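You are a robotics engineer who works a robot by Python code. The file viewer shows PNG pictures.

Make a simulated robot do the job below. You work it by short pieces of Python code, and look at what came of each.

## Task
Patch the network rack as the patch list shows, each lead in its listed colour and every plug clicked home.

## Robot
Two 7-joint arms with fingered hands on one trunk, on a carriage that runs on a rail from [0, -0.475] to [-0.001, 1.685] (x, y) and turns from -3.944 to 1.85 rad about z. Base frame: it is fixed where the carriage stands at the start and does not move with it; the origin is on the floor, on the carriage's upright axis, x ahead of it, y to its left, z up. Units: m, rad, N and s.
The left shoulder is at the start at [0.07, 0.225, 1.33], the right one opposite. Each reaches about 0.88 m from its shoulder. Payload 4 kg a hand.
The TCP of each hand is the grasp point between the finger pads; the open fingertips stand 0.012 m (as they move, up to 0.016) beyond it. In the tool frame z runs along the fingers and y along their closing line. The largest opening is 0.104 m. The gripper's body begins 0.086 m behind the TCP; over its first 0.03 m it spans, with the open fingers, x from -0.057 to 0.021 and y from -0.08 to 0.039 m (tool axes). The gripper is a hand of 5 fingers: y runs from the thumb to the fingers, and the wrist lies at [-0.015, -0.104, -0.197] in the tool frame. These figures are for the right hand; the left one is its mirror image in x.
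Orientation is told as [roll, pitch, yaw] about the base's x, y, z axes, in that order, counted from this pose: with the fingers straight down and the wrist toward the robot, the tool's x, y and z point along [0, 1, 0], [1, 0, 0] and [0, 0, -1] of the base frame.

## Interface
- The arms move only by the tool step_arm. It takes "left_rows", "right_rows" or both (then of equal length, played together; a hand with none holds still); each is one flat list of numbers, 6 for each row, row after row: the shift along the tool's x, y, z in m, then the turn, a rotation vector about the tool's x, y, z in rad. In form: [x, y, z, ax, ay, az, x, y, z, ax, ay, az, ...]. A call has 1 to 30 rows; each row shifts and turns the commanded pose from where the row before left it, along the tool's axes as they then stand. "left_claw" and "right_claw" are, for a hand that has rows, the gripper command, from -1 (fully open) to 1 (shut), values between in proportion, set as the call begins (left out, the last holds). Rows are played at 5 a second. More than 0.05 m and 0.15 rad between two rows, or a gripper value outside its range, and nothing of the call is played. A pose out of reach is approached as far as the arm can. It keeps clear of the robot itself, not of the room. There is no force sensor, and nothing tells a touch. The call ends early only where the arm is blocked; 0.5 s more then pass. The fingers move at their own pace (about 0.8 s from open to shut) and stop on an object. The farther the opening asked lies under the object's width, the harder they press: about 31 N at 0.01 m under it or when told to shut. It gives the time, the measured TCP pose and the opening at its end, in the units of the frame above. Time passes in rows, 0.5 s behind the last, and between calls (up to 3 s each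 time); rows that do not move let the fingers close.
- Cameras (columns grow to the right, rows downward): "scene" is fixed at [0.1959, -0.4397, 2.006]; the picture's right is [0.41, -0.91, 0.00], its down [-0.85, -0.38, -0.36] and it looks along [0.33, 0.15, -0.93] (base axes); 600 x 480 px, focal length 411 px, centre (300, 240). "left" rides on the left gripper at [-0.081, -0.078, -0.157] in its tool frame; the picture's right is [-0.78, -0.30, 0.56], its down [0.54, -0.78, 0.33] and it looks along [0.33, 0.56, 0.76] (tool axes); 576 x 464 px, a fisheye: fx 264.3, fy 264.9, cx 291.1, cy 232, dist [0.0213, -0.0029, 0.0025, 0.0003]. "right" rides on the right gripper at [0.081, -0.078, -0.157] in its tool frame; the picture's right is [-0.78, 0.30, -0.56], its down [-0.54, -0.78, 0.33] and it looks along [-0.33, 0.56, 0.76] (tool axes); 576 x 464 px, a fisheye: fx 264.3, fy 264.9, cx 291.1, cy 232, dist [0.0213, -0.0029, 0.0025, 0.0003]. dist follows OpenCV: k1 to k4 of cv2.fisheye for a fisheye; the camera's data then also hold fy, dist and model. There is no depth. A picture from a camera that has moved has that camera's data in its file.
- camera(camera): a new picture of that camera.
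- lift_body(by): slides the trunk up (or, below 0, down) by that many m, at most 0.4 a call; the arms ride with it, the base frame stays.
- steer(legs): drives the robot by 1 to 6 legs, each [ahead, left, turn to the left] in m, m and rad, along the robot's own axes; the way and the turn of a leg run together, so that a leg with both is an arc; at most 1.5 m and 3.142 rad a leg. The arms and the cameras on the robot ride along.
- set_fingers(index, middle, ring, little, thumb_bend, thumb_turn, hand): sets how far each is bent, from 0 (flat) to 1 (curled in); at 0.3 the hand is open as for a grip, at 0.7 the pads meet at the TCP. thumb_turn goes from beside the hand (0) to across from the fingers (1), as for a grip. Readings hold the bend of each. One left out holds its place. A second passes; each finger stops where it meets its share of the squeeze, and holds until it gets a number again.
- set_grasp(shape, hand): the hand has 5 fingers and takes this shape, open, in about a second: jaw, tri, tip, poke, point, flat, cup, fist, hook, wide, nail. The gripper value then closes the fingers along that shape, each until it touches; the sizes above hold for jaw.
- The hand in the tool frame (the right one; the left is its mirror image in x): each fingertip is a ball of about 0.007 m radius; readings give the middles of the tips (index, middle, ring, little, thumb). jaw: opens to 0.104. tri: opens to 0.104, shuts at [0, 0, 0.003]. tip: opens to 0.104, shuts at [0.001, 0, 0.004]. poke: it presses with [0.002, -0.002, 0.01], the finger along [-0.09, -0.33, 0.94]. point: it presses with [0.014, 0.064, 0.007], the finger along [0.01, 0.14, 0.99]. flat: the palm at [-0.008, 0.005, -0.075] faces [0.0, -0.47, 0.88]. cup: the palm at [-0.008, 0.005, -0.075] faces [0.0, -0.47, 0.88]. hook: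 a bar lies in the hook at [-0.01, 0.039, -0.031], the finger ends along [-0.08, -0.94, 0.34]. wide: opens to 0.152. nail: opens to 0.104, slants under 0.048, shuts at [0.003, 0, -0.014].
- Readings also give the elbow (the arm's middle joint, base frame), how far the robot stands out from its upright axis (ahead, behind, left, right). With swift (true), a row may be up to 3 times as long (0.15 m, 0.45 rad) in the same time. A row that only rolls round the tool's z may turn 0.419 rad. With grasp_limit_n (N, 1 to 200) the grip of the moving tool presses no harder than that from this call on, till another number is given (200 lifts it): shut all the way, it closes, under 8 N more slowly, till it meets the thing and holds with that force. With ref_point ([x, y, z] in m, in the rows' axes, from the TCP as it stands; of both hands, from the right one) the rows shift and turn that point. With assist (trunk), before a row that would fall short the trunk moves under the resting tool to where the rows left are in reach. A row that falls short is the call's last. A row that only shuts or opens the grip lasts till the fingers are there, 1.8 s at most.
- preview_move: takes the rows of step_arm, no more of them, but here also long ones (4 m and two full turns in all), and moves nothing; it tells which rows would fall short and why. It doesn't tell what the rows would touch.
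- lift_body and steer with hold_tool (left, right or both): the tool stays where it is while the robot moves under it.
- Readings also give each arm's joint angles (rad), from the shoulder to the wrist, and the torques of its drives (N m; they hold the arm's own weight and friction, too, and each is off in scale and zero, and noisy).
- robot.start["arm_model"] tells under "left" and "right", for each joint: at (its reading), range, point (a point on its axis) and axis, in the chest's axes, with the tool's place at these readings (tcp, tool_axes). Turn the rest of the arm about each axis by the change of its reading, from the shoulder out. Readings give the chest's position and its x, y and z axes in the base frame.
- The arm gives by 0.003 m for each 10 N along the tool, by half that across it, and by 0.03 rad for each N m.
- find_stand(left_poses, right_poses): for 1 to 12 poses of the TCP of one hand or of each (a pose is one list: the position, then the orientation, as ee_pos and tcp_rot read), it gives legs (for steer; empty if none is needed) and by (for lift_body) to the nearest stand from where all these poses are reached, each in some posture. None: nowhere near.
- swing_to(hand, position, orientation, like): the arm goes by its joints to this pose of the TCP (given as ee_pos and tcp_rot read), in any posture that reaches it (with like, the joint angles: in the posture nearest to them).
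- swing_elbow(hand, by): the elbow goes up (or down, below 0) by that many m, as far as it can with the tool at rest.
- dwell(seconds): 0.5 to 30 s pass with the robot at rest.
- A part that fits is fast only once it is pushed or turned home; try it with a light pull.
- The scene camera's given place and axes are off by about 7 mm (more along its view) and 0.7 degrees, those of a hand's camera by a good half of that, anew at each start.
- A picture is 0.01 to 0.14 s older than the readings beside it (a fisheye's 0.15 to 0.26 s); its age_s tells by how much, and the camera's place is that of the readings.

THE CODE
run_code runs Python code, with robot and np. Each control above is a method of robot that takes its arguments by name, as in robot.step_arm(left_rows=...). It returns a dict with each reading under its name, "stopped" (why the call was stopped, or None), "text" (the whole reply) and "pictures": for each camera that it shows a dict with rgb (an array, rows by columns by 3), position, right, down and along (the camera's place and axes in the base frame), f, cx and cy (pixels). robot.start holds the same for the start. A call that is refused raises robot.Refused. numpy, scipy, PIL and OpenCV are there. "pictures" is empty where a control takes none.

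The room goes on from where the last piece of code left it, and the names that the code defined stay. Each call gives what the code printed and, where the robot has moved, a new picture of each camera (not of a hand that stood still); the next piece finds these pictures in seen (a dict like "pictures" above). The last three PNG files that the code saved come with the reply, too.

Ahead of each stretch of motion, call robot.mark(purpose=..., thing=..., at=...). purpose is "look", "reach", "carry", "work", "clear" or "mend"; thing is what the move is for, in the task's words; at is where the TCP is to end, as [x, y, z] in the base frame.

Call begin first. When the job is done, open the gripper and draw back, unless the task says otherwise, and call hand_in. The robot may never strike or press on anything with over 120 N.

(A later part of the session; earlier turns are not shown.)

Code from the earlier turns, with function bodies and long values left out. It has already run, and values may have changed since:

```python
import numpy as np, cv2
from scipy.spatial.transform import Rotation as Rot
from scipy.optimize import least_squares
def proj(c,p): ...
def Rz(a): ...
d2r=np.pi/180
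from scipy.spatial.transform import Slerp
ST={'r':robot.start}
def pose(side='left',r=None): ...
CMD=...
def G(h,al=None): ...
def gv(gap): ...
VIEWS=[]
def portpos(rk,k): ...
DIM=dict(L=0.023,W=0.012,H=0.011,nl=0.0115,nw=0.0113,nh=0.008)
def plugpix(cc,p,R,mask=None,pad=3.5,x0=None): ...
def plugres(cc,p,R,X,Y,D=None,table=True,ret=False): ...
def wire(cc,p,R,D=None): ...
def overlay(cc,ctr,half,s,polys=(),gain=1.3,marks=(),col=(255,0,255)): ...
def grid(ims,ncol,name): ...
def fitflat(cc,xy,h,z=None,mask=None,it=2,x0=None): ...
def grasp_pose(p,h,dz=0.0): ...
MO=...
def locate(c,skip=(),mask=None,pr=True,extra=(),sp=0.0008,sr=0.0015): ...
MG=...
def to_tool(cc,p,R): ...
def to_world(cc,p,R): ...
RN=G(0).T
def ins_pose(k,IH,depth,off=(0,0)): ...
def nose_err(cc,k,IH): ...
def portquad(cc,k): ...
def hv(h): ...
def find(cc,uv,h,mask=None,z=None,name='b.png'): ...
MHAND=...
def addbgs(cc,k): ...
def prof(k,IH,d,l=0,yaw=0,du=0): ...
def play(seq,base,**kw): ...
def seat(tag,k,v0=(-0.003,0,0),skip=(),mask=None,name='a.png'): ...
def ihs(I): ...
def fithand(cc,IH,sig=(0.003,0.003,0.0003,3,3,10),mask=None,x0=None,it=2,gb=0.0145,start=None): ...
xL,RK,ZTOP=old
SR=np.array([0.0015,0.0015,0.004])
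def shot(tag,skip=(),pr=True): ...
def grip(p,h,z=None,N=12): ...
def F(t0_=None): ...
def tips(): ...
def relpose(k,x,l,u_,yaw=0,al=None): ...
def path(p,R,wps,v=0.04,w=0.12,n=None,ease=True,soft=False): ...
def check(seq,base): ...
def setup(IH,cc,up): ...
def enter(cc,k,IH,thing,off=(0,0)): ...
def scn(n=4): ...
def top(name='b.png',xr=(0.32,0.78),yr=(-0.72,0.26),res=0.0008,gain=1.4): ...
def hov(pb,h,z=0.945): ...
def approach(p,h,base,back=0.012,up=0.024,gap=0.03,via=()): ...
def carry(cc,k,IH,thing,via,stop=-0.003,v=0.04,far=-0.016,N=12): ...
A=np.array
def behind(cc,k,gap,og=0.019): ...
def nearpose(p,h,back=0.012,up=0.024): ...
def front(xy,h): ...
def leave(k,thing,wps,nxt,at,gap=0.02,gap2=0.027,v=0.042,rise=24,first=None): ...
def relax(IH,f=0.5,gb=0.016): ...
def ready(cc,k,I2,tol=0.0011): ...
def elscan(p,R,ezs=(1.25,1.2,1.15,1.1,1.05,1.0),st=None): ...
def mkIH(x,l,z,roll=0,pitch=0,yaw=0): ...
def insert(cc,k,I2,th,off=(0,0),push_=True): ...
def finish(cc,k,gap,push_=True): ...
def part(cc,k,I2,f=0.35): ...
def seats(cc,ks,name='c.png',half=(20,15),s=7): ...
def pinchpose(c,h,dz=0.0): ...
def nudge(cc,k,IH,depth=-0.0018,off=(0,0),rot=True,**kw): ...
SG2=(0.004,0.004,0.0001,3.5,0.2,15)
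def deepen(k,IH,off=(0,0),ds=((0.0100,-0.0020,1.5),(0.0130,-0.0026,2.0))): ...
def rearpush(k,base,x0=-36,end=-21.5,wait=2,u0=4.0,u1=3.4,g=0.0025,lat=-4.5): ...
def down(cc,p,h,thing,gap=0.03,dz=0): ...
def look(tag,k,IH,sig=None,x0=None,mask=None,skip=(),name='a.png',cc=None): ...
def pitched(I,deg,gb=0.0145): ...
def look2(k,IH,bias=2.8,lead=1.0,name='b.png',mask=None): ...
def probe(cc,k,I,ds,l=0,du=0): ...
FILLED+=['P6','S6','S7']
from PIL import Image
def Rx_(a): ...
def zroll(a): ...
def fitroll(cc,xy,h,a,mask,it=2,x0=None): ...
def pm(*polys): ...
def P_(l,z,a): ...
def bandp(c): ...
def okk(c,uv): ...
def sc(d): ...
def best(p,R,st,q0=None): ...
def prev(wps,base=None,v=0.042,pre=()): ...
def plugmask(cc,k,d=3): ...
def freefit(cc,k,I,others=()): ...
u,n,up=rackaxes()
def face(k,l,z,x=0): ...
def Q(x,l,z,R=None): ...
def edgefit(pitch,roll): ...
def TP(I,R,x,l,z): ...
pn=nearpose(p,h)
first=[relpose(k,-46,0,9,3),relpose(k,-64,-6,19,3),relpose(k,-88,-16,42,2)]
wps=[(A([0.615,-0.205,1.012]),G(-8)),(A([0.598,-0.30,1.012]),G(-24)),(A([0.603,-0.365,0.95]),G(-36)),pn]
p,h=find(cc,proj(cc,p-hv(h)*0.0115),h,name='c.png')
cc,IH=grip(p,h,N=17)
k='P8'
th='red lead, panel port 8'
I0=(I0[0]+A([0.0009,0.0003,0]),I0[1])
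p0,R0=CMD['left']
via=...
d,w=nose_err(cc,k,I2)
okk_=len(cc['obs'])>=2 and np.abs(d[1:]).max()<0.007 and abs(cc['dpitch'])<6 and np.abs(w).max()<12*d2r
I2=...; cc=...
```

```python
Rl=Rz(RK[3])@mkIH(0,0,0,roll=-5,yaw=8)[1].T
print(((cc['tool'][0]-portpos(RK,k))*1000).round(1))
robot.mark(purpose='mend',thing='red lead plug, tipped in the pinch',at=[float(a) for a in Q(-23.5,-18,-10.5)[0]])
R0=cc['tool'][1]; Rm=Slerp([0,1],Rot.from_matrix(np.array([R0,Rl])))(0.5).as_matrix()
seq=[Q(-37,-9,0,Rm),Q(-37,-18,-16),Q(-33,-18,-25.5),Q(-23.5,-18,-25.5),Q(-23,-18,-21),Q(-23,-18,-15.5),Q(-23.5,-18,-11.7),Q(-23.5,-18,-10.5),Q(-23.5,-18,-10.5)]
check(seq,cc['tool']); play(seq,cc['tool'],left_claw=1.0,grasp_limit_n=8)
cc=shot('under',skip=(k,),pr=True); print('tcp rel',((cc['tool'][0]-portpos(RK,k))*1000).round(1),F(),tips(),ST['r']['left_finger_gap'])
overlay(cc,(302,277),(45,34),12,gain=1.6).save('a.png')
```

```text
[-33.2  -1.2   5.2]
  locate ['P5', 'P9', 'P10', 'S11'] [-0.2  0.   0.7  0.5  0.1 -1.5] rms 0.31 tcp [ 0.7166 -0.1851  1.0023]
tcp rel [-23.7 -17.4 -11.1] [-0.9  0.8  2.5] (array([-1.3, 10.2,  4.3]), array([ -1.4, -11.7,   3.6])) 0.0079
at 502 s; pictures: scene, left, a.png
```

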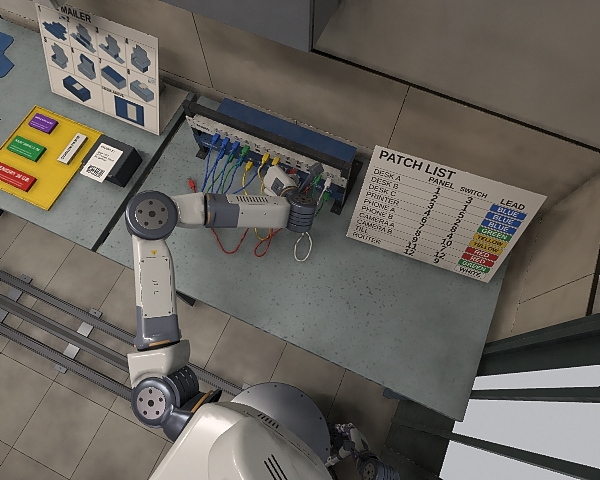

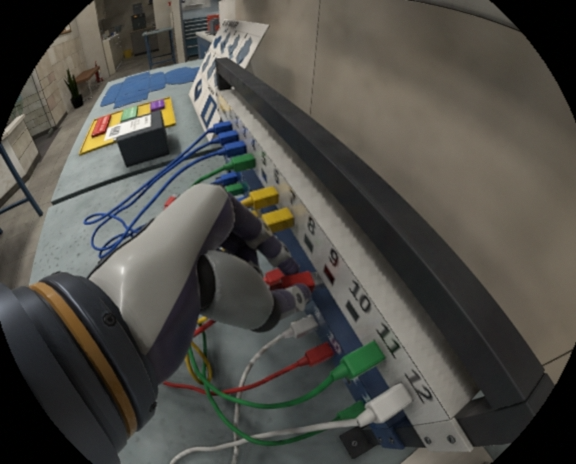

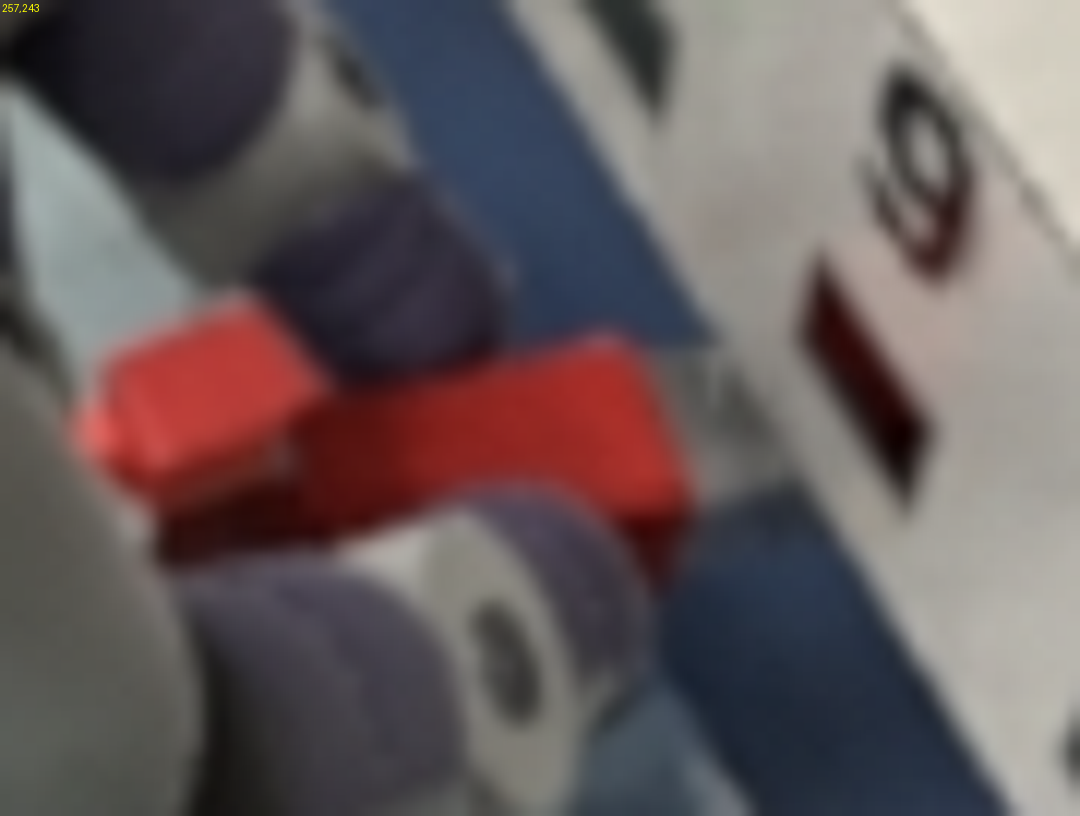

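```python
poly=proj(cc,A([face(k,l,-15.9) for l in np.linspace(30,-70,11)]+[face(k,-70,25),face(k,30,25)]))
MU=pm(np.round(poly))|plugmask(cc,'S7',2)|pm([(257,289),(284,287),(296,282),(305,283),(312,292),(312,312),(257,312)],[(276,255),(300,255),(300,270),(290,276),(276,276)])
addbgs(cc,k); pt,Rt=cc['tool']; ims=[]
def edgefit(pitch,roll,v0=(-6,-20.,-8.)):
    def T_(v):
        R=Rz(RK[3]+v[2]*d2r)@Rot.from_rotvec([0,pitch*d2r,0]).as_matrix()@Rx_(roll)
        s_=(-v[0]/1000) if pitch>=0 else DIM['nl']-0.001
        z=-14.7-1000*max((R@A([s_,y,DIM['nh']/2]))[2] for y in(-.005,.005))
        return face(k,v[1],z,v[0]),R
    v=A(v0,float)
    for it in range(2):
        X,Y=plugpix(cc,*T_(v),MU,x0=-0.024)
        s=least_squares(lambda v:plugres(cc,*T_(v),X,Y,table=False),v,loss='soft_l1',max_nfev=25,diff_step=0.01); v=s.x
    return T_(v),v,np.sqrt(np.mean(s.fun**2))
for pitch,roll in ((0,0),(4,0),(8,0),(12,0),(-3,0),(4,-6),(4,6),(8,6),(8,-6)):
    T,v,e=edgefit(pitch,roll); I=to_tool(cc,*T); print(pitch,roll,v.round(1),round(e,3),ihs(I),'at pinch',((RN.T@(I[0]-I[1][:,0]*0.0145))*1000).round(1))
    if (pitch,roll) in((0,0),(4,0),(8,0),(4,-6)): ims.append(overlay(cc,(300,279),(34,22),9,wire(cc,*T),gain=1.9))
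grid(ims,2,'a.png')
print([(RN.T@A(t)*1000).round(1) for t in (ST['r']['left_fingertips'][0],ST['r']['left_fingertips'][4])])
```

```text
0 0 [ -6.5 -21.4 -11.9] 0.545 [17.6 -2.3 -7.3] [-4.9 -0.5 -4. ] at pinch [ 3.2 -1.3 -7.4]
4 0 [ -7.1 -21.6 -10.2] 0.535 [17.1 -2.5 -6.7] [-4.8  3.6 -2.4] at pinch [ 2.6 -1.9 -5.9]
8 0 [ -7.7 -21.9  -8.5] 0.527 [16.6 -2.8 -6.1] [-4.9  7.7 -0.9] at pinch [ 2.2 -2.5 -4.2]
12 0 [ -8.3 -22.2  -6.8] 0.539 [16.  -3.2 -5.4] [-5.  11.7  0.6] at pinch [ 1.8 -3.2 -2.4]
-3 0 [ -6.  -21.1 -12.9] 0.566 [18.1 -2.  -7.9] [-5.  -3.5 -4.8] at pinch [ 3.7 -0.8 -8.8]
4 -6 [ -6.9 -21.8 -12.4] 0.557 [17.3 -2.7 -7.2] [-10.7   3.7  -4.5] at pinch [ 2.9 -1.5 -6.4]
4 6 [ -6.9 -20.9  -8.6] 0.583 [17.2 -1.8 -7.3] [ 1.1  3.6 -1. ] at pinch [ 2.8 -1.6 -6.4]
8 6 [ -7.5 -21.2  -6.7] 0.583 [16.7 -2.1 -6.7] [1.  7.8 0.5] at pinch [ 2.3 -2.3 -4.7]
8 -6 [ -7.5 -22.  -11. ] 0.548 [16.8 -3.  -6.6] [-10.7   7.7  -3. ] at pinch [ 2.4 -2.1 -4.7]
[array([ 3.8, 10.2, -2.5]), array([  3.4, -11.7,  -1.9])]
at 502 s; pictures: a.png
```

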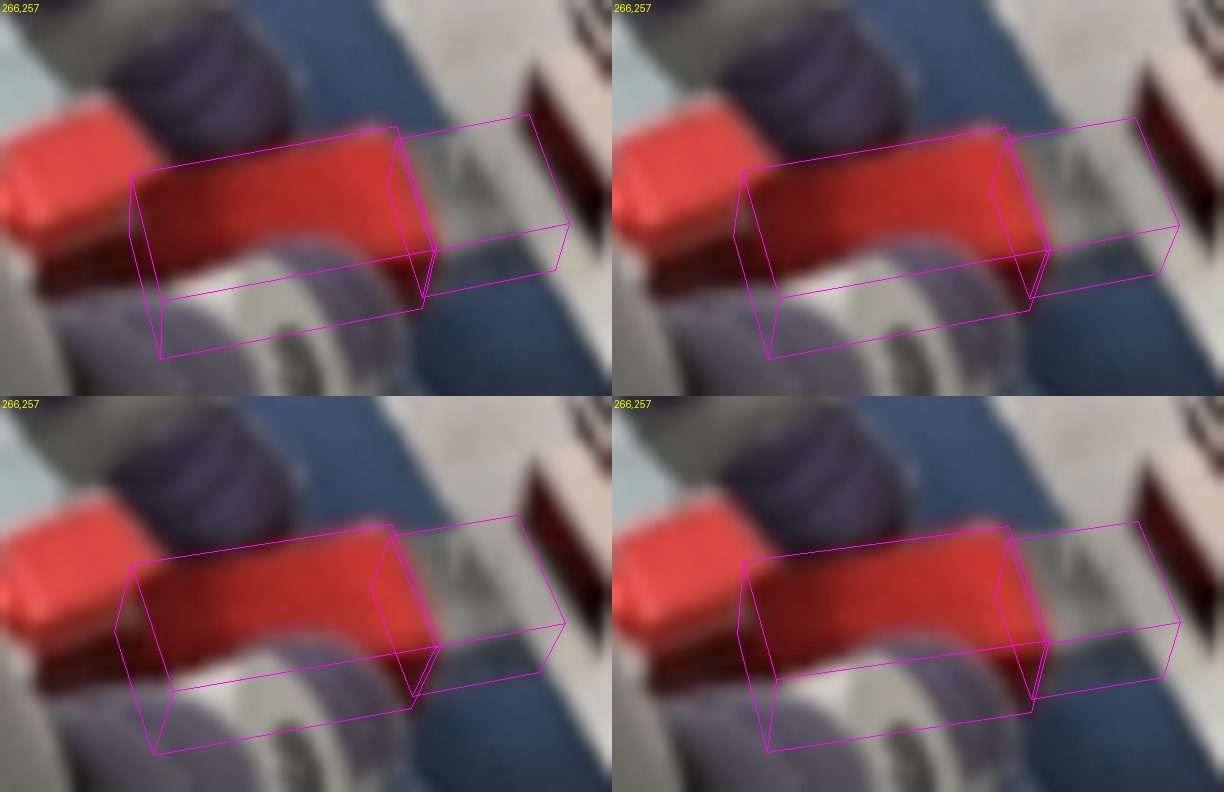

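```python
T,v,e=edgefit(1.5,0); Ie=to_tool(cc,*T); pt,Rt=cc['tool']; print(ihs(Ie))
def yawed(I,deg,gb=0.0145):
    R=I[1]@Rz(deg*d2r); return I[0]-I[1][:,0]*gb+R[:,0]*gb,R
Ia=yawed(pitched(Ie,-2.0),2.5); Rh=Rz(RK[3])@mkIH(0,0,0,roll=-4,yaw=0)[1].T
Rm=Slerp([0,1],Rot.from_matrix(np.array([Rt,Rh])))(0.55).as_matrix()
base=(0.6*pt+0.4*CMD['left'][0],Rt)
robot.mark(purpose='carry',thing=th,at=[float(a) for a in ins_pose(k,Ia,0.012)[0]])
seq=[(base[0]-n*0.010-up*0.001,Rt),TP(Ia,Rm,-5,-14,-13),TP(Ia,Rh,-4.5,-3,-2),TP(Ia,Rh,-3.0,-0.4,0.8)]
check(seq,base); play(seq,base)
cc=shot('pre',skip=(k,),pr=False); addbgs(cc,k); m=MG|plugmask(cc,'S7',2)
I2,e,v=fithand(cc,Ia,(0.002,0.002,0.0001,2.5,0.2,10),mask=m,x0=-0.022,it=2)
I3,e3,v3=fithand(cc,I2,(0.003,0.003,0.0001,4,15,15),mask=m,x0=-0.022,it=1)
I2b=pitched(I2,-1.0); d,w=nose_err(cc,k,I2b)
print(ihs(I2),round(e,2),'free',ihs(I3),'nose',(d*1000).round(1),(w/d2r).round(1),'tcp',((cc['tool'][0]-portpos(RK,k))*1000).round(1),tips())
grid([overlay(cc,(306,275),(40,30),7,gain=1.6),overlay(cc,(306,275),(40,30),7,wire(cc,*to_world(cc,*I2))+[portquad(cc,k)],gain=1.6)],2,'b.png'); cpre=cc
if e<1.25 and np.abs(d[1:]).max()<0.004 and d[0]<-0.0008 and np.abs(w).max()<7*d2r:
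    robot.mark(purpose='work',thing=th,at=[float(a) for a in relpose(k,-31,0,3.3)[0]])
    R=Rot.from_rotvec(-w*[0.6,0,0.7]).as_matrix()@cc['tool'][1]
    seq=[TP(I2b,R,-1.8,-0.3,0.7)]*(2 if np.hypot(d[1]+.0003,d[2]-.0007)>0.0013 else 1)+[TP(I2b,R,-0.3,-0.1,0.2),TP(I2b,R,1.2,0.1,-0.4),TP(I2b,R,3.2,0,-0.4),prof(k,I2,0.0065,-0.001,0.6,0)]
    play(seq,cc['tool'],left_claw=1.0,grasp_limit_n=10); cc,v=seat('enter',k,(-0.008,0,0)); print('  F',F(),tips())
```

```text
[17.4 -2.4 -7.1] [-4.9  1.1 -3.4]
[18.3 -1.4 -6. ] [-4.9 -0.8  2. ] 0.74 free [17.9 -2.2 -4.4] [-5.5 -7.7 -1.1] nose [-2.3  0.8  3.3] [-1.  -1.6  1.9] tcp [-32.6   1.4   8.9] (array([-1.3, 10.2,  4.3]), array([ -1.2, -11.6,   3.1]))
  seat P8 gap mm 13.4 left -1.4 yaw -4.4 fit 1.19
  tcp rel port [-25.2   0.3   6.2] cmd [-23.7   0.5   6.4] tq [-1.26, 0.14, 0.0] gap 0.0067
  F [1.5 0.2 1.9] (array([-0.8,  8.3,  4.5]), array([ -2. , -10.9,   2.4]))
at 507 s; pictures: scene, left, b.png, a.png
```

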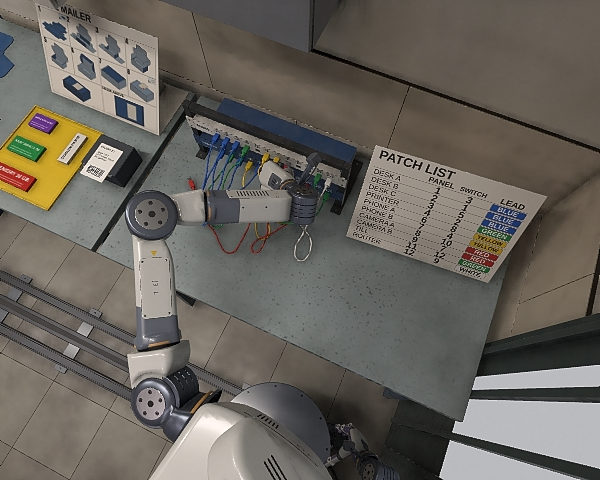

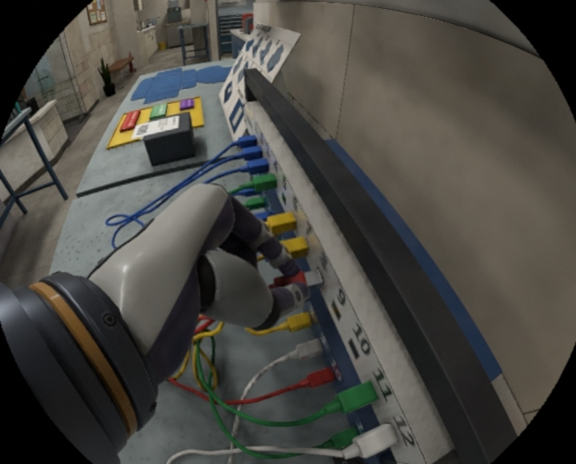

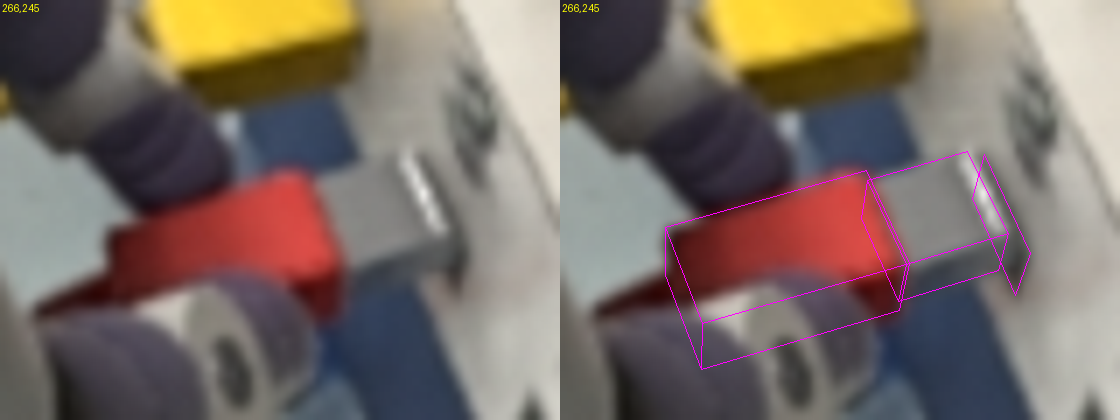

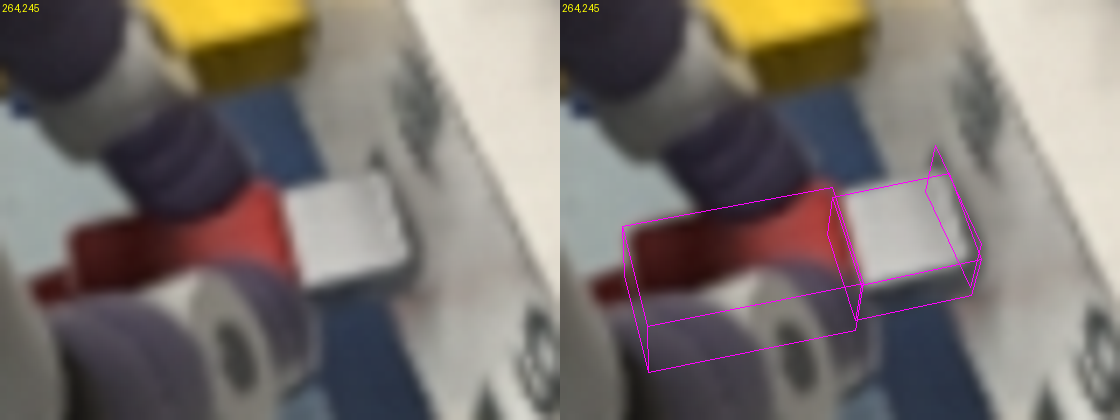

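```python
c=robot.camera(camera='left')['pictures']['left']; a=np.asarray(c['rgb'],float)[270:288,276:304]; red=((a[...,0]>1.8*a[...,1])&(a[...,0]>25)).sum(); print('red px',red)
Image.fromarray(np.asarray(c['rgb']).astype(np.uint8)).crop((250,240,350,320)).resize((800,640),Image.BICUBIC).save('b.png')
if red>60:
    tp=A([0.592,-0.372,0.8745]); R0=CMD['left'][1]
    robot.mark(purpose='mend',thing='red lead plug, slipping in the pinch',at=[float(a) for a in tp])
    seq=[Q(-34,0,7,R0)]; seq+=path(*seq[-1],[(A([0.655,-0.19,1.03]),G(-6)),(A([0.59,-0.265,1.01]),G(-22)),(A([0.573,-0.335,0.95]),G(-40)),(A([0.586,-0.364,0.893]),G(-46)),(tp,G(-46))],v=0.04,w=0.12,soft=True)
    check(seq,CMD['left']); play(seq,CMD['left'],left_claw=1.0,grasp_limit_n=5); print(len(seq),tips(),ST['r']['left_finger_gap'])
    cc=shot('set'); overlay(cc,(298,279),(50,38),10,gain=1.7).save('a.png')
```

```text
red px 235
13 (array([-0.4, 10.9,  4.8]), array([ -1.2, -11.9,   3.2])) 0.0058
  locate ['P5', 'P8', 'P9', 'S11'] [ 0.4  0.   0.8  0.9 -0.4 -0.1] rms 2.43 tcp [ 0.5896 -0.3732  0.8739]
at 512 s; pictures: scene, left, b.png, a.png
```

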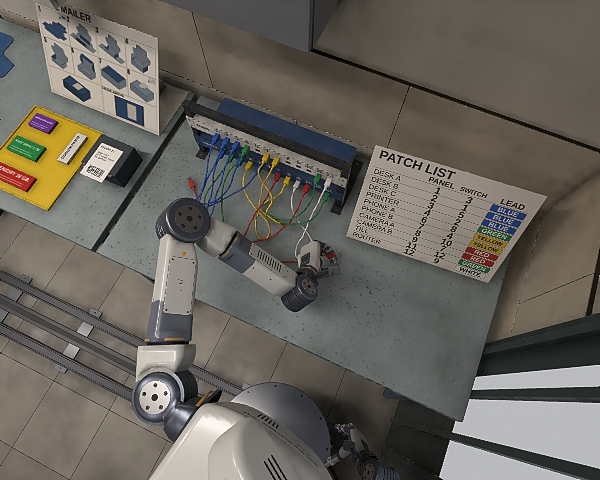

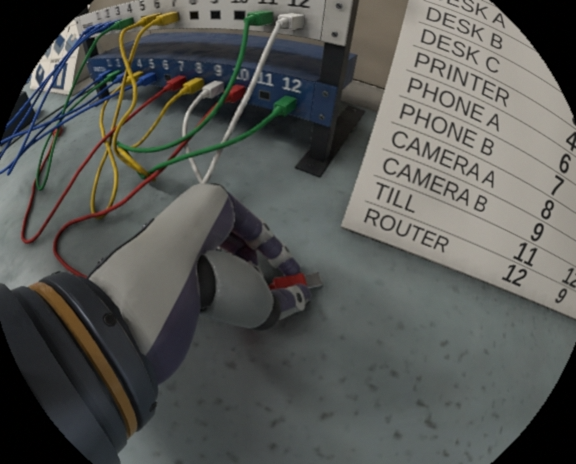

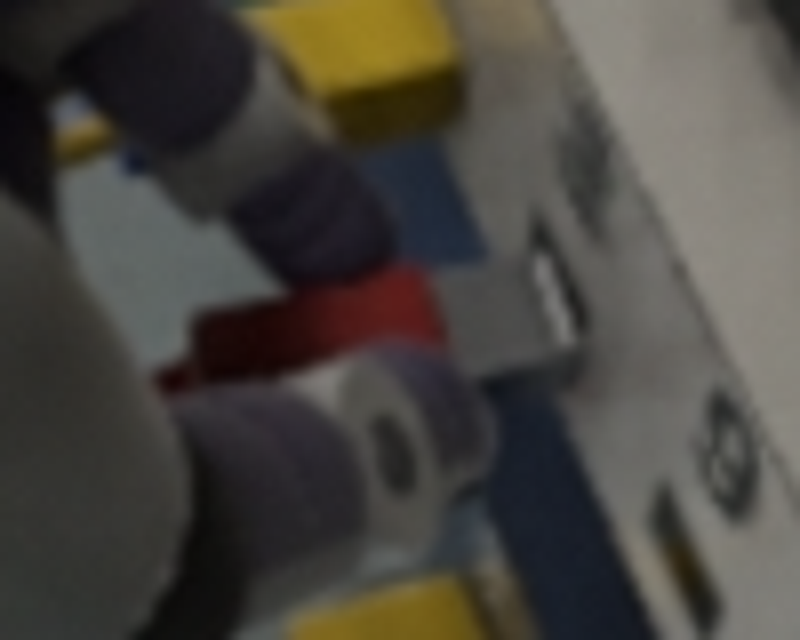

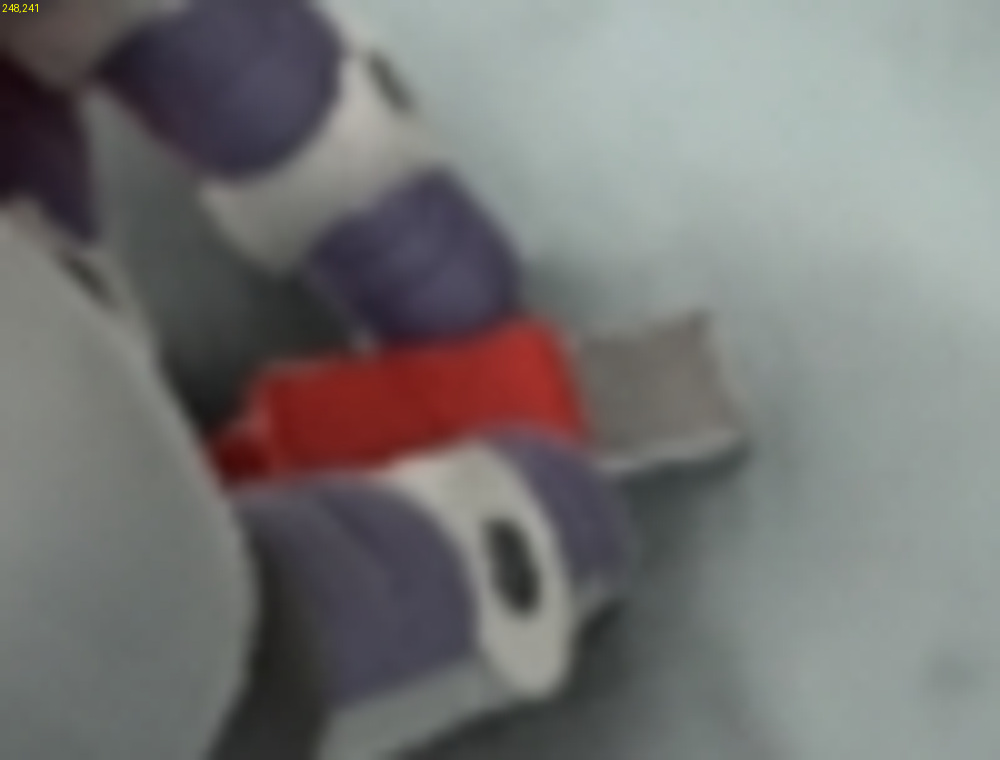

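```python
pg,hg,e=fitflat(cc,cc['tool'][0]+hv(-50)*0.011,-50,mask=MG); print(pg.round(4),hg,e,ihs(to_tool(cc,pg,Rz(hg*d2r))))
tp,tR=grasp_pose(pg-hv(hg)*0.0005,max(hg,-50)); tp[2]=0.8688; p0,R0=cc['tool']
robot.mark(purpose='mend',thing='red lead plug, lower grip',at=[float(a) for a in tp])
seq=[(p0,R0),(p0+(tp-p0)*[0.6,0.6,0.2],tR),(tp+[0,0,0.0015],tR),(tp,tR)]
check(seq,(p0,R0)); play(seq,(p0,R0),left_claw=gv(0.02),grasp_limit_n=12)
cc=shot('open'); p,h,e=fitflat(cc,pg,hg,mask=MO); I=to_tool(cc,p,Rz(h*d2r)); print(p.round(4),round(h,1),round(e,2),ihs(I),tips())
grid([overlay(cc,(300,278),(40,30),7,gain=1.6),overlay(cc,(300,278),(40,30),7,wire(cc,p,Rz(h*d2r)),gain=1.6)],2,'b.png')
ih=RN.T@I[0]*1000
if 12<ih[0]<17.5 and abs(ih[1])<3.5 and e<1.3 and cc['tool'][0][2]<0.8718:
    cc,IH=grip(p,h,N=16)
    for up_ in (-5,-6,-7): print(up_,ihs(setup(IH,cc,up_)))
```

```text
[ 0.5978 -0.3824  0.8646] -47.020871757498426 0.7308261816866012 [12.4 -0.6 -9.2] [-0.3 -0.2 -1.2]
  locate ['P8', 'P9', 'S11'] [ 0.5 -0.4  0.8  0.2 -0.5 -2.5] rms 0.16 tcp [ 0.5889 -0.3684  0.8712]
[ 0.5992 -0.3802  0.8646] -50.3 1.3 [15.6 -0.5 -6.7] [-0.   0.4 -3.2] (array([-0.5, 11.2,  2.9]), array([ -1.3, -14.6,   2. ]))
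at 514 s; pictures: scene, left, b.png
```

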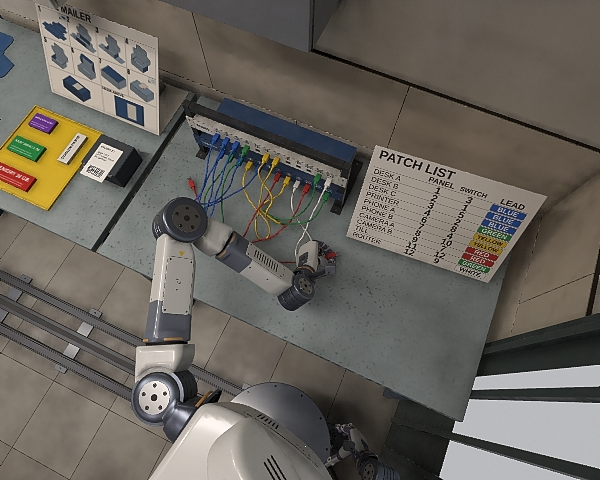

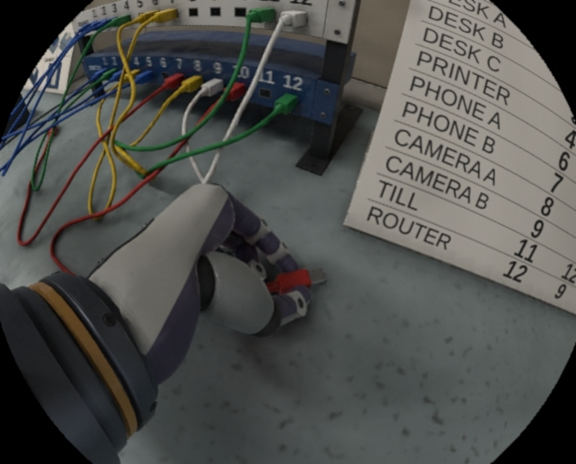

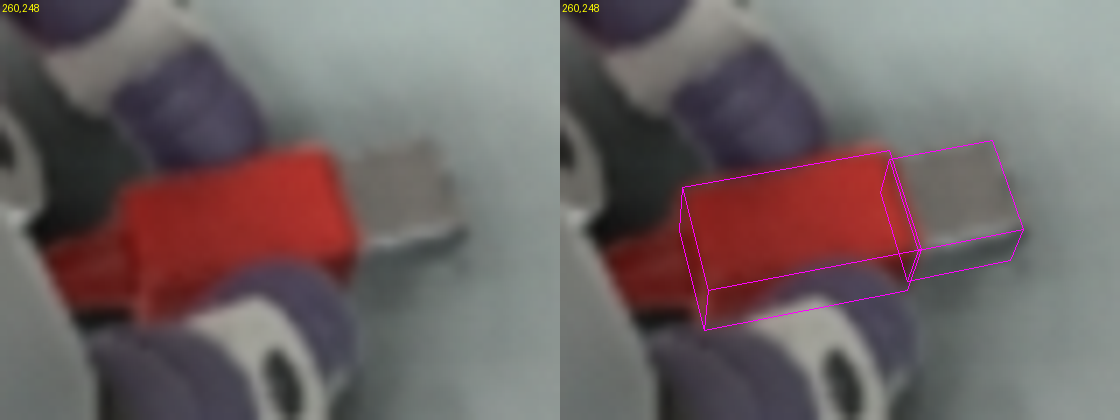

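```python
cc,IH=grip(p,h,N=16)
for up_ in (-5,-6,-7): print(up_,ihs(setup(IH,cc,up_)))
print(pose()[0])
top('b.png',xr=(0.42,0.80),yr=(-0.46,0.26),res=0.0006)
```

```text
gap 0.0151 tips [-0.0023, 0.0108, 0.0024] [-0.002, -0.0121, 0.0017] tq [12.03, -1.01, 3.34, 0.47, 0.05, 0.18, -0.29] t 514.7
  moved [ 0.1 -0.9  0. ] -0.2 in hand [16.4  0.  -6.4] [ 0.1  0.4 -3.5] 0.53 tcp z 0.8709 ports 3
-5 [15.9 -0.6 -5. ] [ 0.1  0.4 -3.5]
-6 [16.2 -0.1 -6. ] [ 0.1  0.4 -3.5]
-7 [16.5  0.3 -7. ] [ 0.1  0.4 -3.5]
[ 0.5867 -0.3675  0.8693]
at 515 s; pictures: scene, left, a.png, b.png
```

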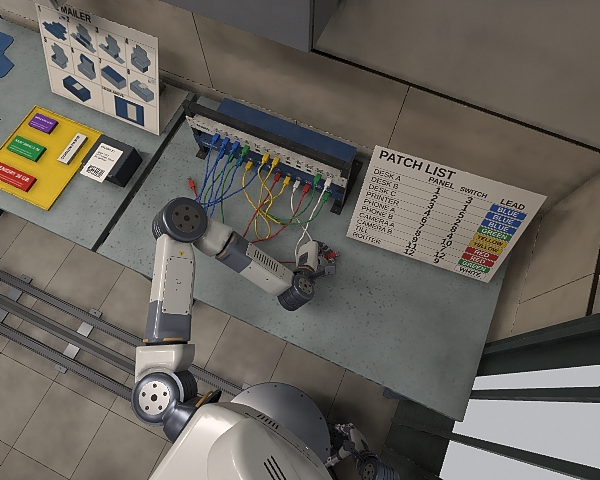

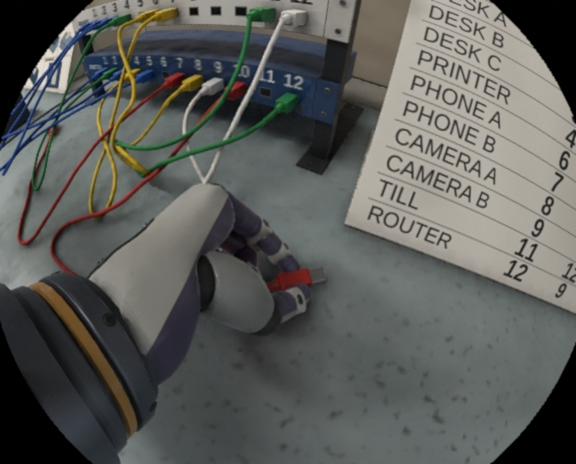

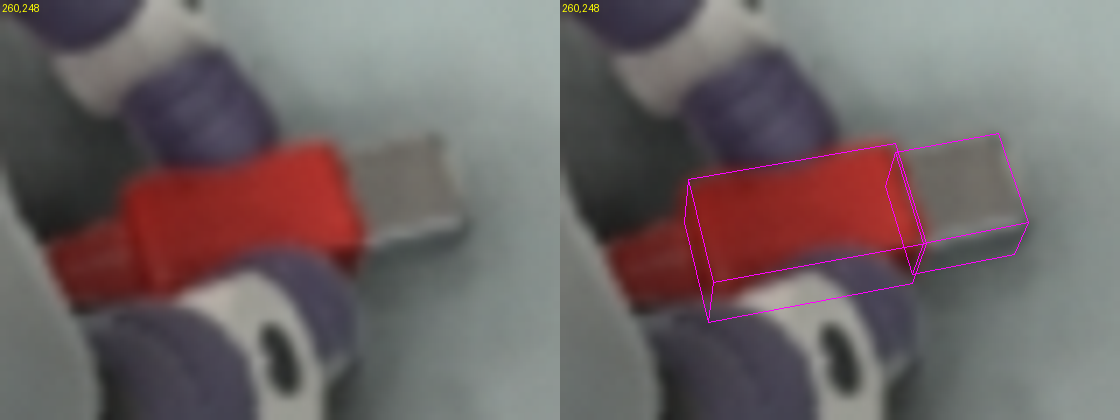

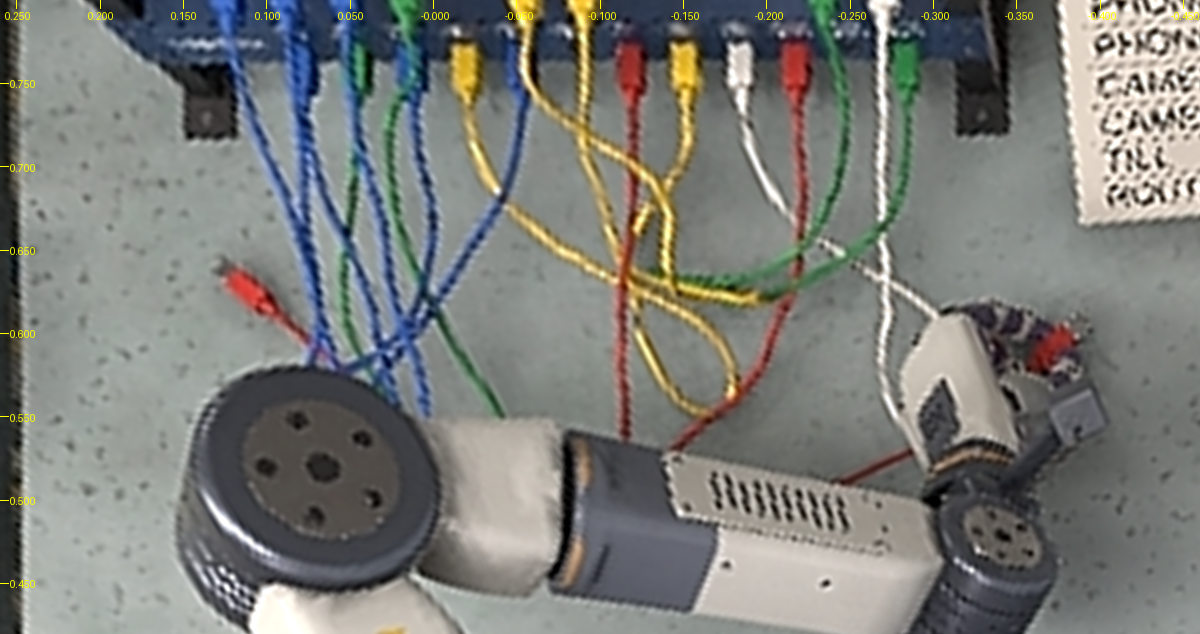

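```python
p0,R0=CMD['left']
robot.mark(purpose='mend',thing='red lead plug, lower grip',at=[float(a) for a in p0+[0,0,0.0028]])
r=play([(p0+[0,0,0.0028],R0)]*3,(p0,R0),left_claw=1.0,grasp_limit_n=6); print(tips(),r['left_finger_gap'],r['left_joint torques'])
cc=shot('shut'); pg,hg,e=fitflat(cc,p,h,mask=MG); IH=to_tool(cc,pg,Rz(hg*d2r)); print(pg.round(4),hg,e,ihs(IH))
grid([overlay(cc,(300,278),(40,30),7,gain=1.6),overlay(cc,(300,278),(40,30),7,wire(cc,pg,Rz(hg*d2r)),gain=1.6)],2,'a.png')
```

```text
(array([-1.6, 11.2,  2.9]), array([ -2.2, -13.6,   2.2])) 0.0153 [13.67, -0.66, 4.24, 0.68, -0.28, 0.19, -0.21]
  locate ['P8', 'P9', 'S11'] [ 0.2  0.6  1.   0.7 -0.4  0.4] rms 0.33 tcp [ 0.5883 -0.37    0.8722]
[ 0.599  -0.3819  0.8646] -50.50886924501103 0.44739222008197804 [16.  -0.2 -7.7] [ 0.3  0.2 -3.5]
at 516 s; pictures: scene, a.png
```

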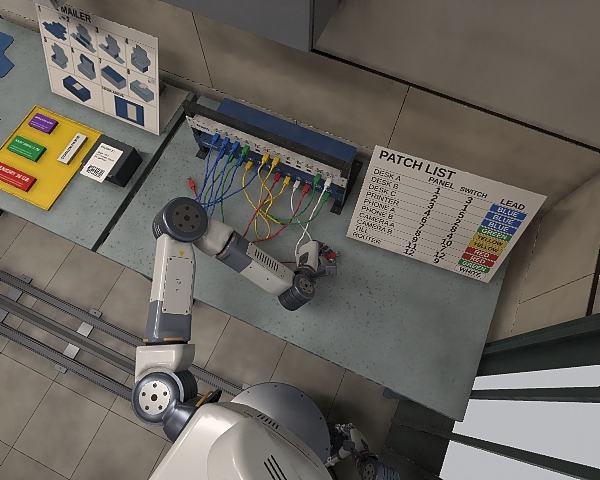

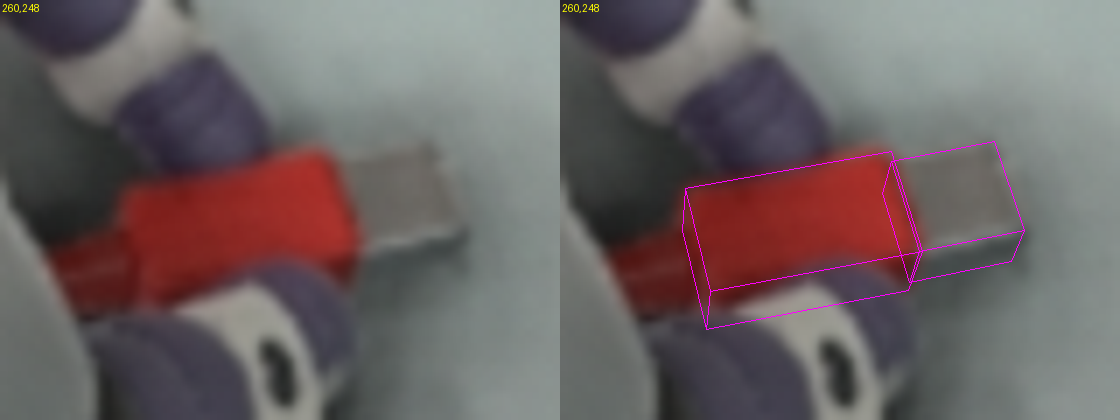

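```python
p0,R0=CMD['left']; pt,Rt=cc['tool']
tp,tR=grasp_pose(pg,hg); dxy=(tp-pt)*[1,1,0]; print((dxy*1000).round(1))
seq=[(p0+[0,0,0.0035],R0),(p0+dxy+[0,0,0.004],tR),(p0+dxy+[0,0,0.002],tR),(p0+dxy+[0,0,-0.0012],tR)]
r=play(seq,(p0,R0),left_claw=gv(0.019),grasp_limit_n=12); print(tips(),r['left_finger_gap'])
cc,IH=grip(pg,hg,N=15)
def resid(I,t=None):
    t=np.array(ST['r']['left_fingertips']) if t is None else t; c=(t[0]+t[4])/2
    s_=(c-I[0])@I[1][:,0]; return 1000*((I[0]+I[1][:,0]*s_)[1]-c[1]),-1000*s_
for up_ in (-5,-6,-7,-8): I=setup(IH,cc,up_); print(up_,ihs(I),np.round(resid(I),1))
```

```text
[ 0.4  0.6 -0. ]
(array([-1.3, 12.7,  3.2]), array([ -2. , -15.9,   2.6])) 0.0197
  gap 0.0084 tips [-0.0056, 0.0097, 0.0035] [-0.0024, -0.0112, 0.003] tq [12.46, -0.1, 3.12, 0.5, 0.13, 0.17, -0.37] t 518.1
  moved [ 2.9 -1.1  0. ] -6.7 in hand [18.9  0.4 -7.8] [ 0.3  0.3 -7. ] 0.69 tcp z 0.8723 ports 3
-5 [18.  -0.8 -5. ] [ 0.3  0.3 -7. ] [ 1.5 12.8]
-6 [18.4 -0.4 -6. ] [ 0.3  0.3 -7. ] [ 1.9 13.1]
-7 [18.7  0.  -7. ] [ 0.3  0.3 -7. ] [ 2.4 13.4]
-8 [19.   0.5 -8. ] [ 0.3  0.3 -7. ] [ 2.9 13.6]
at 518 s; pictures: scene, left, a.png
```

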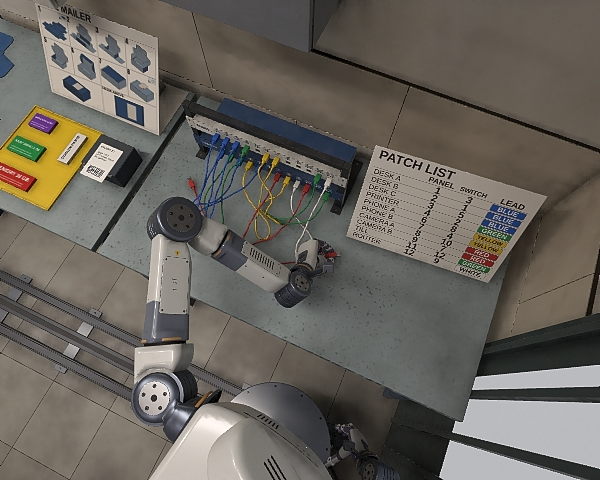

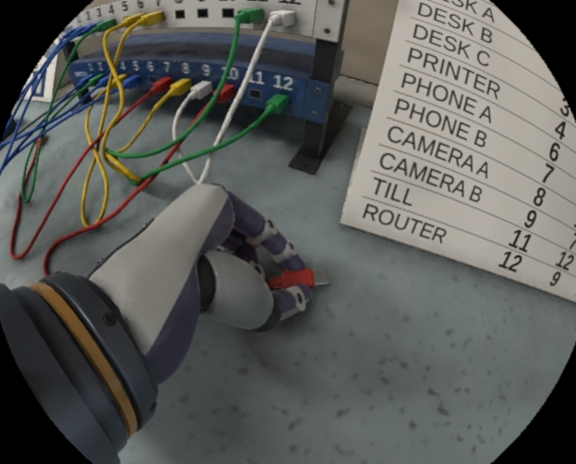

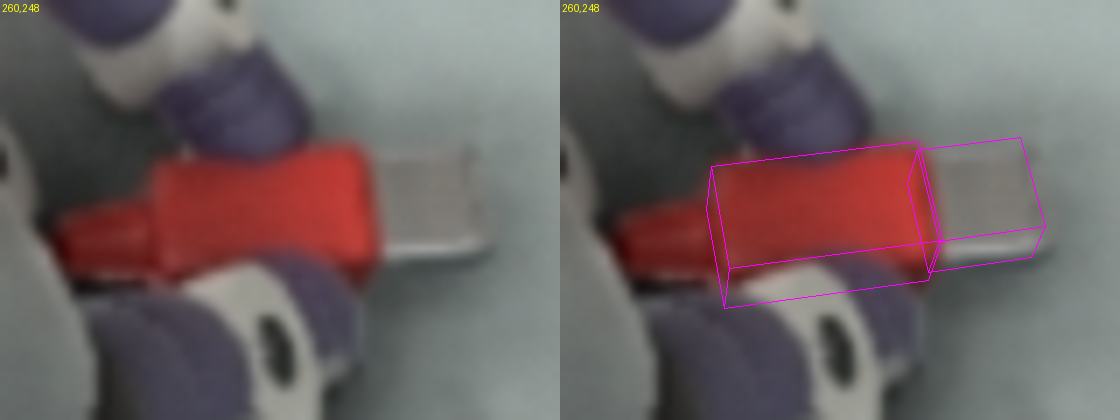

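```python
def est(cc,k,I0,mask=None,p0=-2.0,pr=True):
    t=np.array(cc['tips']); m=MG if mask is None else mask
    Ia,e,v=fithand(cc,I0,(0.004,0.004,0.0001,3.5,0.2,15),mask=m,x0=-0.022,it=2)
    Ib,e3,v3=fithand(cc,Ia,(0.003,0.003,0.0001,4,15,15),mask=m,x0=-0.022,it=1)
    ang=lambda I:Rot.from_matrix(RN.T@I[1]).as_rotvec()/d2r
    pf=ang(Ib)[1]; pe=float(np.clip(0.55*(pf-2.5)+0.45*p0,-14,1))
    Ic,e,v=fithand(cc,pitched(Ia,pe-ang(Ia)[1]),(0.003,0.003,0.0001,2.5,0.1,15),mask=m,x0=-0.022,it=1)
    r_,s_=resid(Ic,t); c=RN.T@(t[0]+t[4])/2*1000; zp=(RN.T@(Ic[0]-Ic[1][:,0]*s_/1000))[2]*1000
    d1=(r_-0.7)/0.47; d2=c[2]-4.8-zp; z=(RN.T@Ic[0])[2]*1000
    Id=setup(Ic,cc,z+0.5*d1+0.5*d2); d,w=nose_err(cc,k,Id)
    if pr: print('  est',ihs(Id),'fit %.2f free pitch %.1f d1 %.1f d2 %.1f back %.1f'%(e,pf,d1,d2,s_),'nose',(d*1000).round(1),'rot',(w/d2r).round(1),'tipz',((RN.T@(Id[0]+Id[1][:,0]*0.012))[2]*1000).round(1))
    cc['dpitch']=pf; cc['e']=e; return Id
print([(i,v['tag']) for i,v in enumerate(VIEWS)][199:])
idx=[i for i,v in enumerate(VIEWS) if v['tag']=='pre' and i>199]
for i,kk,I_ in zip(idx,['S8','S8','P6','P6','P6','P6','S7','S7','P8','P8'],[mkIH(14,-.9,-7.3,yaw=-5)]*2+[mkIH(16,0,-6.5,yaw=2)]*4+[mkIH(15,.6,-6.7,yaw=-3)]*2+[mkIH(18,0,-6.5,yaw=8),mkIH(18,-1.4,-7,yaw=1)]):
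    c=locate(VIEWS[i],skip=tuple(FILLED)+(kk,),mask=MHAND,pr=False,sp=0.001,sr=SR); addbgs(c,kk); print(i,kk)
    est(c,kk,I_,mask=MG|plugmask(c,{'P6':'S4','P8':'S7'}.get(kk,'S1'),2))
```

```text
[(199, 'down'), (200, 'shut'), (201, 'pre'), (202, 'pre'), (203, 'enter'), (204, 'deep'), (205, 'rear'), (206, 'pushed'), (207, 'near'), (208, 'shut'), (209, 'pre'), (210, 'pre'), (211, 'pre'), (212, 'under'), (213, 'pre'), (214, 'enter'), (215, 'deep'), (216, 'rear'), (217, 'pushed'), (218, 'pull'), (219, 'near'), (220, 'shut'), (221, 'pre'), (222, 'pre'), (223, 'enter'), (224, 'deep'), (225, 'rear'), (226, 'pushed'), (227, 'near'), (228, 'shut'), (229, 'pre'), (230, 'under'), (231, 'pre'), (232, 'enter'), (233, 'set'), (234, 'open'), (235, 'shut'), (236, 'shut'), (237, 'shut')]
201 S8
  est [13.9 -0.8 -7.7] [-0.5 -0.4 -5.8] fit 0.77 free pitch 3.4 d1 -0.5 d2 -0.2 back 10.9 nose [-7.1 -1.7 -0.3] rot [ 0.1 -1.  -2.6] tipz -7.6
202 S8
  est [14.  -1.  -7.4] [ 0.4 -1.8 -6.8] fit 0.67 free pitch 0.8 d1 -0.5 d2 -0.4 back 10.8 nose [-1.6 -1.4  0.4] rot [ 0.9 -1.9 -1.6] tipz -7.0
209 P6
  est [16.1  0.5 -5.4] [-3.3 -2.4  3. ] fit 0.89 free pitch -0.2 d1 1.7 d2 -1.1 back 12.2 nose [-3.6 -0.9 -3.1] rot [-3.5 -2.5  3.4] tipz -4.9
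210 P6
  est [16.3  0.2 -5.2] [-5.9 -4.6  1.9] fit 0.92 free pitch -4.1 d1 1.1 d2 -1.2 back 12.1 nose [-2.2 -1.2  1.8] rot [-3.1 -4.5 -2.4] tipz -4.2
211 P6
  est [16.1 -0.1 -4.8] [-3.7 -6.9  0.9] fit 0.83 free pitch -8.2 d1 0.9 d2 -1.2 back 11.8 nose [-2.5 -1.5  2.5] rot [-1.  -6.8 -3.3] tipz -3.4
213 P6
  est [16.3 -0.3 -5.7] [-6.3 -4.2 -0.1] fit 0.98 free pitch -3.4 d1 -1.0 d2 0.1 back 12.8 nose [-2.1  1.1  1.3] rot [-3.4 -4.2 -0.3] tipz -4.9
221 S7
  est [15.3  0.9 -7.6] [ 0.4  0.7 -3.4] fit 1.55 free pitch 5.4 d1 -0.7 d2 -0.8 back 12.1 nose [-4.5 -4.2 -2.8] rot [ 0.1  0.8 -2.3] tipz -7.7
222 S7
  est [15.4  0.8 -7.1] [ 1.8  0.6 -3.3] fit 1.41 free pitch 5.2 d1 0.2 d2 -1.1 back 11.9 nose [-2.   1.2 -0.4] rot [1.8 0.3 0. ] tipz -7.2
229 P8
  est [19.3  1.9 -5.3] [-7.1 -8.4 10.7] fit 0.88 free pitch -10.5 d1 -3.6 d2 0.4 back 14.6 nose [-2.3  3.6  1.5] rot [-7.1 -8.4 11.5] tipz -3.7
231 P8
  est [18.7 -0.9 -7.2] [-4.4 -5.7  0. ] fit 0.70 free pitch -6.1 d1 -3.6 d2 -0.0 back 14.4 nose [-1.9  1.   2.8] rot [-0.5 -5.5 -0.3] tipz -6.0
at 518 s; pictures: none, as the robot has not moved
```

```python
def show_(cc,k,I,name='b.png'):
    grid([overlay(cc,(306,275),(40,30),7,gain=1.6),overlay(cc,(306,275),(40,30),7,wire(cc,*to_world(cc,*I))+[portquad(cc,k)],gain=1.6)],2,name)
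def look3(k,I,others=(),p0=-2.0):
    cc=shot('pre',skip=(k,),pr=False); addbgs(cc,k); m=MG.copy()
    for o in others: m|=plugmask(cc,o,2)
    I=est(cc,k,I,m,p0); print('  tips',tips(),ST['r']['left_finger_gap'],'tcp',((cc['tool'][0]-portpos(RK,k))*1000).round(1),'t',ST['r']['clock']); show_(cc,k,I); return cc,I
def aim(cc,k,I,x=-2.0,l=-0.2,z=0.5):
    d,w=nose_err(cc,k,I); R=Rot.from_rotvec(-w*[0.8,0.4,1.0]).as_matrix()@cc['tool'][1]
    seq=path(*cc['tool'],[TP(I,R,x,l,z)],v=0.006,w=0.06,ease=False); play(seq+[seq[-1]],cc['tool'])
def poke(cc,k,I,th):
    robot.mark(purpose='work',thing=th,at=[float(a) for a in relpose(k,-31,0,3.3)[0]])
    d,w=nose_err(cc,k,I); R=cc['tool'][1]
    seq=[TP(I,R,-1.7,-0.3,0.6)]*(2 if np.hypot(d[1]+.0003,d[2]-.0006)>0.001 else 1)+[TP(I,R,-0.3,-0.1,0.2),TP(I,R,1.2,0.1,-0.3),TP(I,R,2.8,0,-0.3),TP(I,R,4.0,-0.2,0)]
    play(seq,cc['tool']); cc,v=seat('enter',k,(-0.0095,0,0)); print('  F',F(),tips()); return cc,v
def dock(k,I0,th,others):
    cc,I=look3(k,I0,others)
    for i in range(2):
        d,w=nose_err(cc,k,I)
        if cc['e']>1.6 or np.abs(d[1:]).max()>0.008 or np.abs(w).max()>14*d2r or cc['dpitch']<-8.5: print('STOP'); return cc,I,None
        if np.hypot(d[1],d[2])<0.002 and abs(w[0])<4*d2r and abs(w[2])<3.5*d2r and -0.0045<d[0]<-0.0008: break
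        if i==1: print('STOP 2'); return cc,I,None
        aim(cc,k,I); cc,I=look3(k,I,others,-2.5)
    cc,v=poke(cc,k,I,th); return cc,I,v
k='P8'; th='red lead, panel port 8'
I0=mkIH(16.3,0.2,-7.2,pitch=-1,yaw=-2); p0,R0=CMD['left']
via=[(p0+[-0.004,0.004,0.028],G(-48)),(A([0.555,-0.33,0.965]),G(-34)),(A([0.555,-0.245,1.015]),G(-14)),(A([0.645,-0.175,1.038]),G(1))]
carry(cc,k,I0,th,via,N=11,stop=-0.0045)
cc,I2,v=dock(k,I0,th,('S7',))
```

```text
carry rows 15 q [ 1.95  0.75 -2.09  1.65 -2.16  1.63 -0.25] gap 0.0084 t 521.3
  est [15.6 -1.7 -5.8] [ 5.2 -3.6 -8.5] fit 0.72 free pitch -2.4 d1 2.3 d2 -0.2 back 13.4 nose [-1.8 -0.7 -0.3] rot [ 5.  -2.6 -6.6] tipz -5.2
  tips (array([-2.1, 11.7,  4.6]), array([  2.7, -13.8,   2.8])) 0.0084 tcp [-29.3   1.9   5.2] t 521.3
  est [15.4 -1.8 -6.3] [ 5.9 -4.6 -7.8] fit 1.23 free pitch -3.8 d1 0.2 d2 -1.1 back 12.4 nose [-3.4 -1.8 -0.6] rot [ 2.  -2.4  0.6] tipz -5.4
  tips (array([-2.1, 11.7,  4.6]), array([  2. , -13.8,   3.4])) 0.0095 tcp [-30.7  -2.    5.7] t 524.7
  seat P8 gap mm 9.1 left 0.4 yaw -1.3 fit 0.88
  tcp rel port [-23.1   0.3   7.2] cmd [-23.3  -0.3   6.3] tq [-1.28, 0.02, -0.01] gap 0.0094
  F [1.8 0.2 2.1] (array([-1.9, 10.2,  4.2]), array([  2. , -11.9,   1.5]))
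at 527 s; pictures: scene, left, b.png, a.png
```

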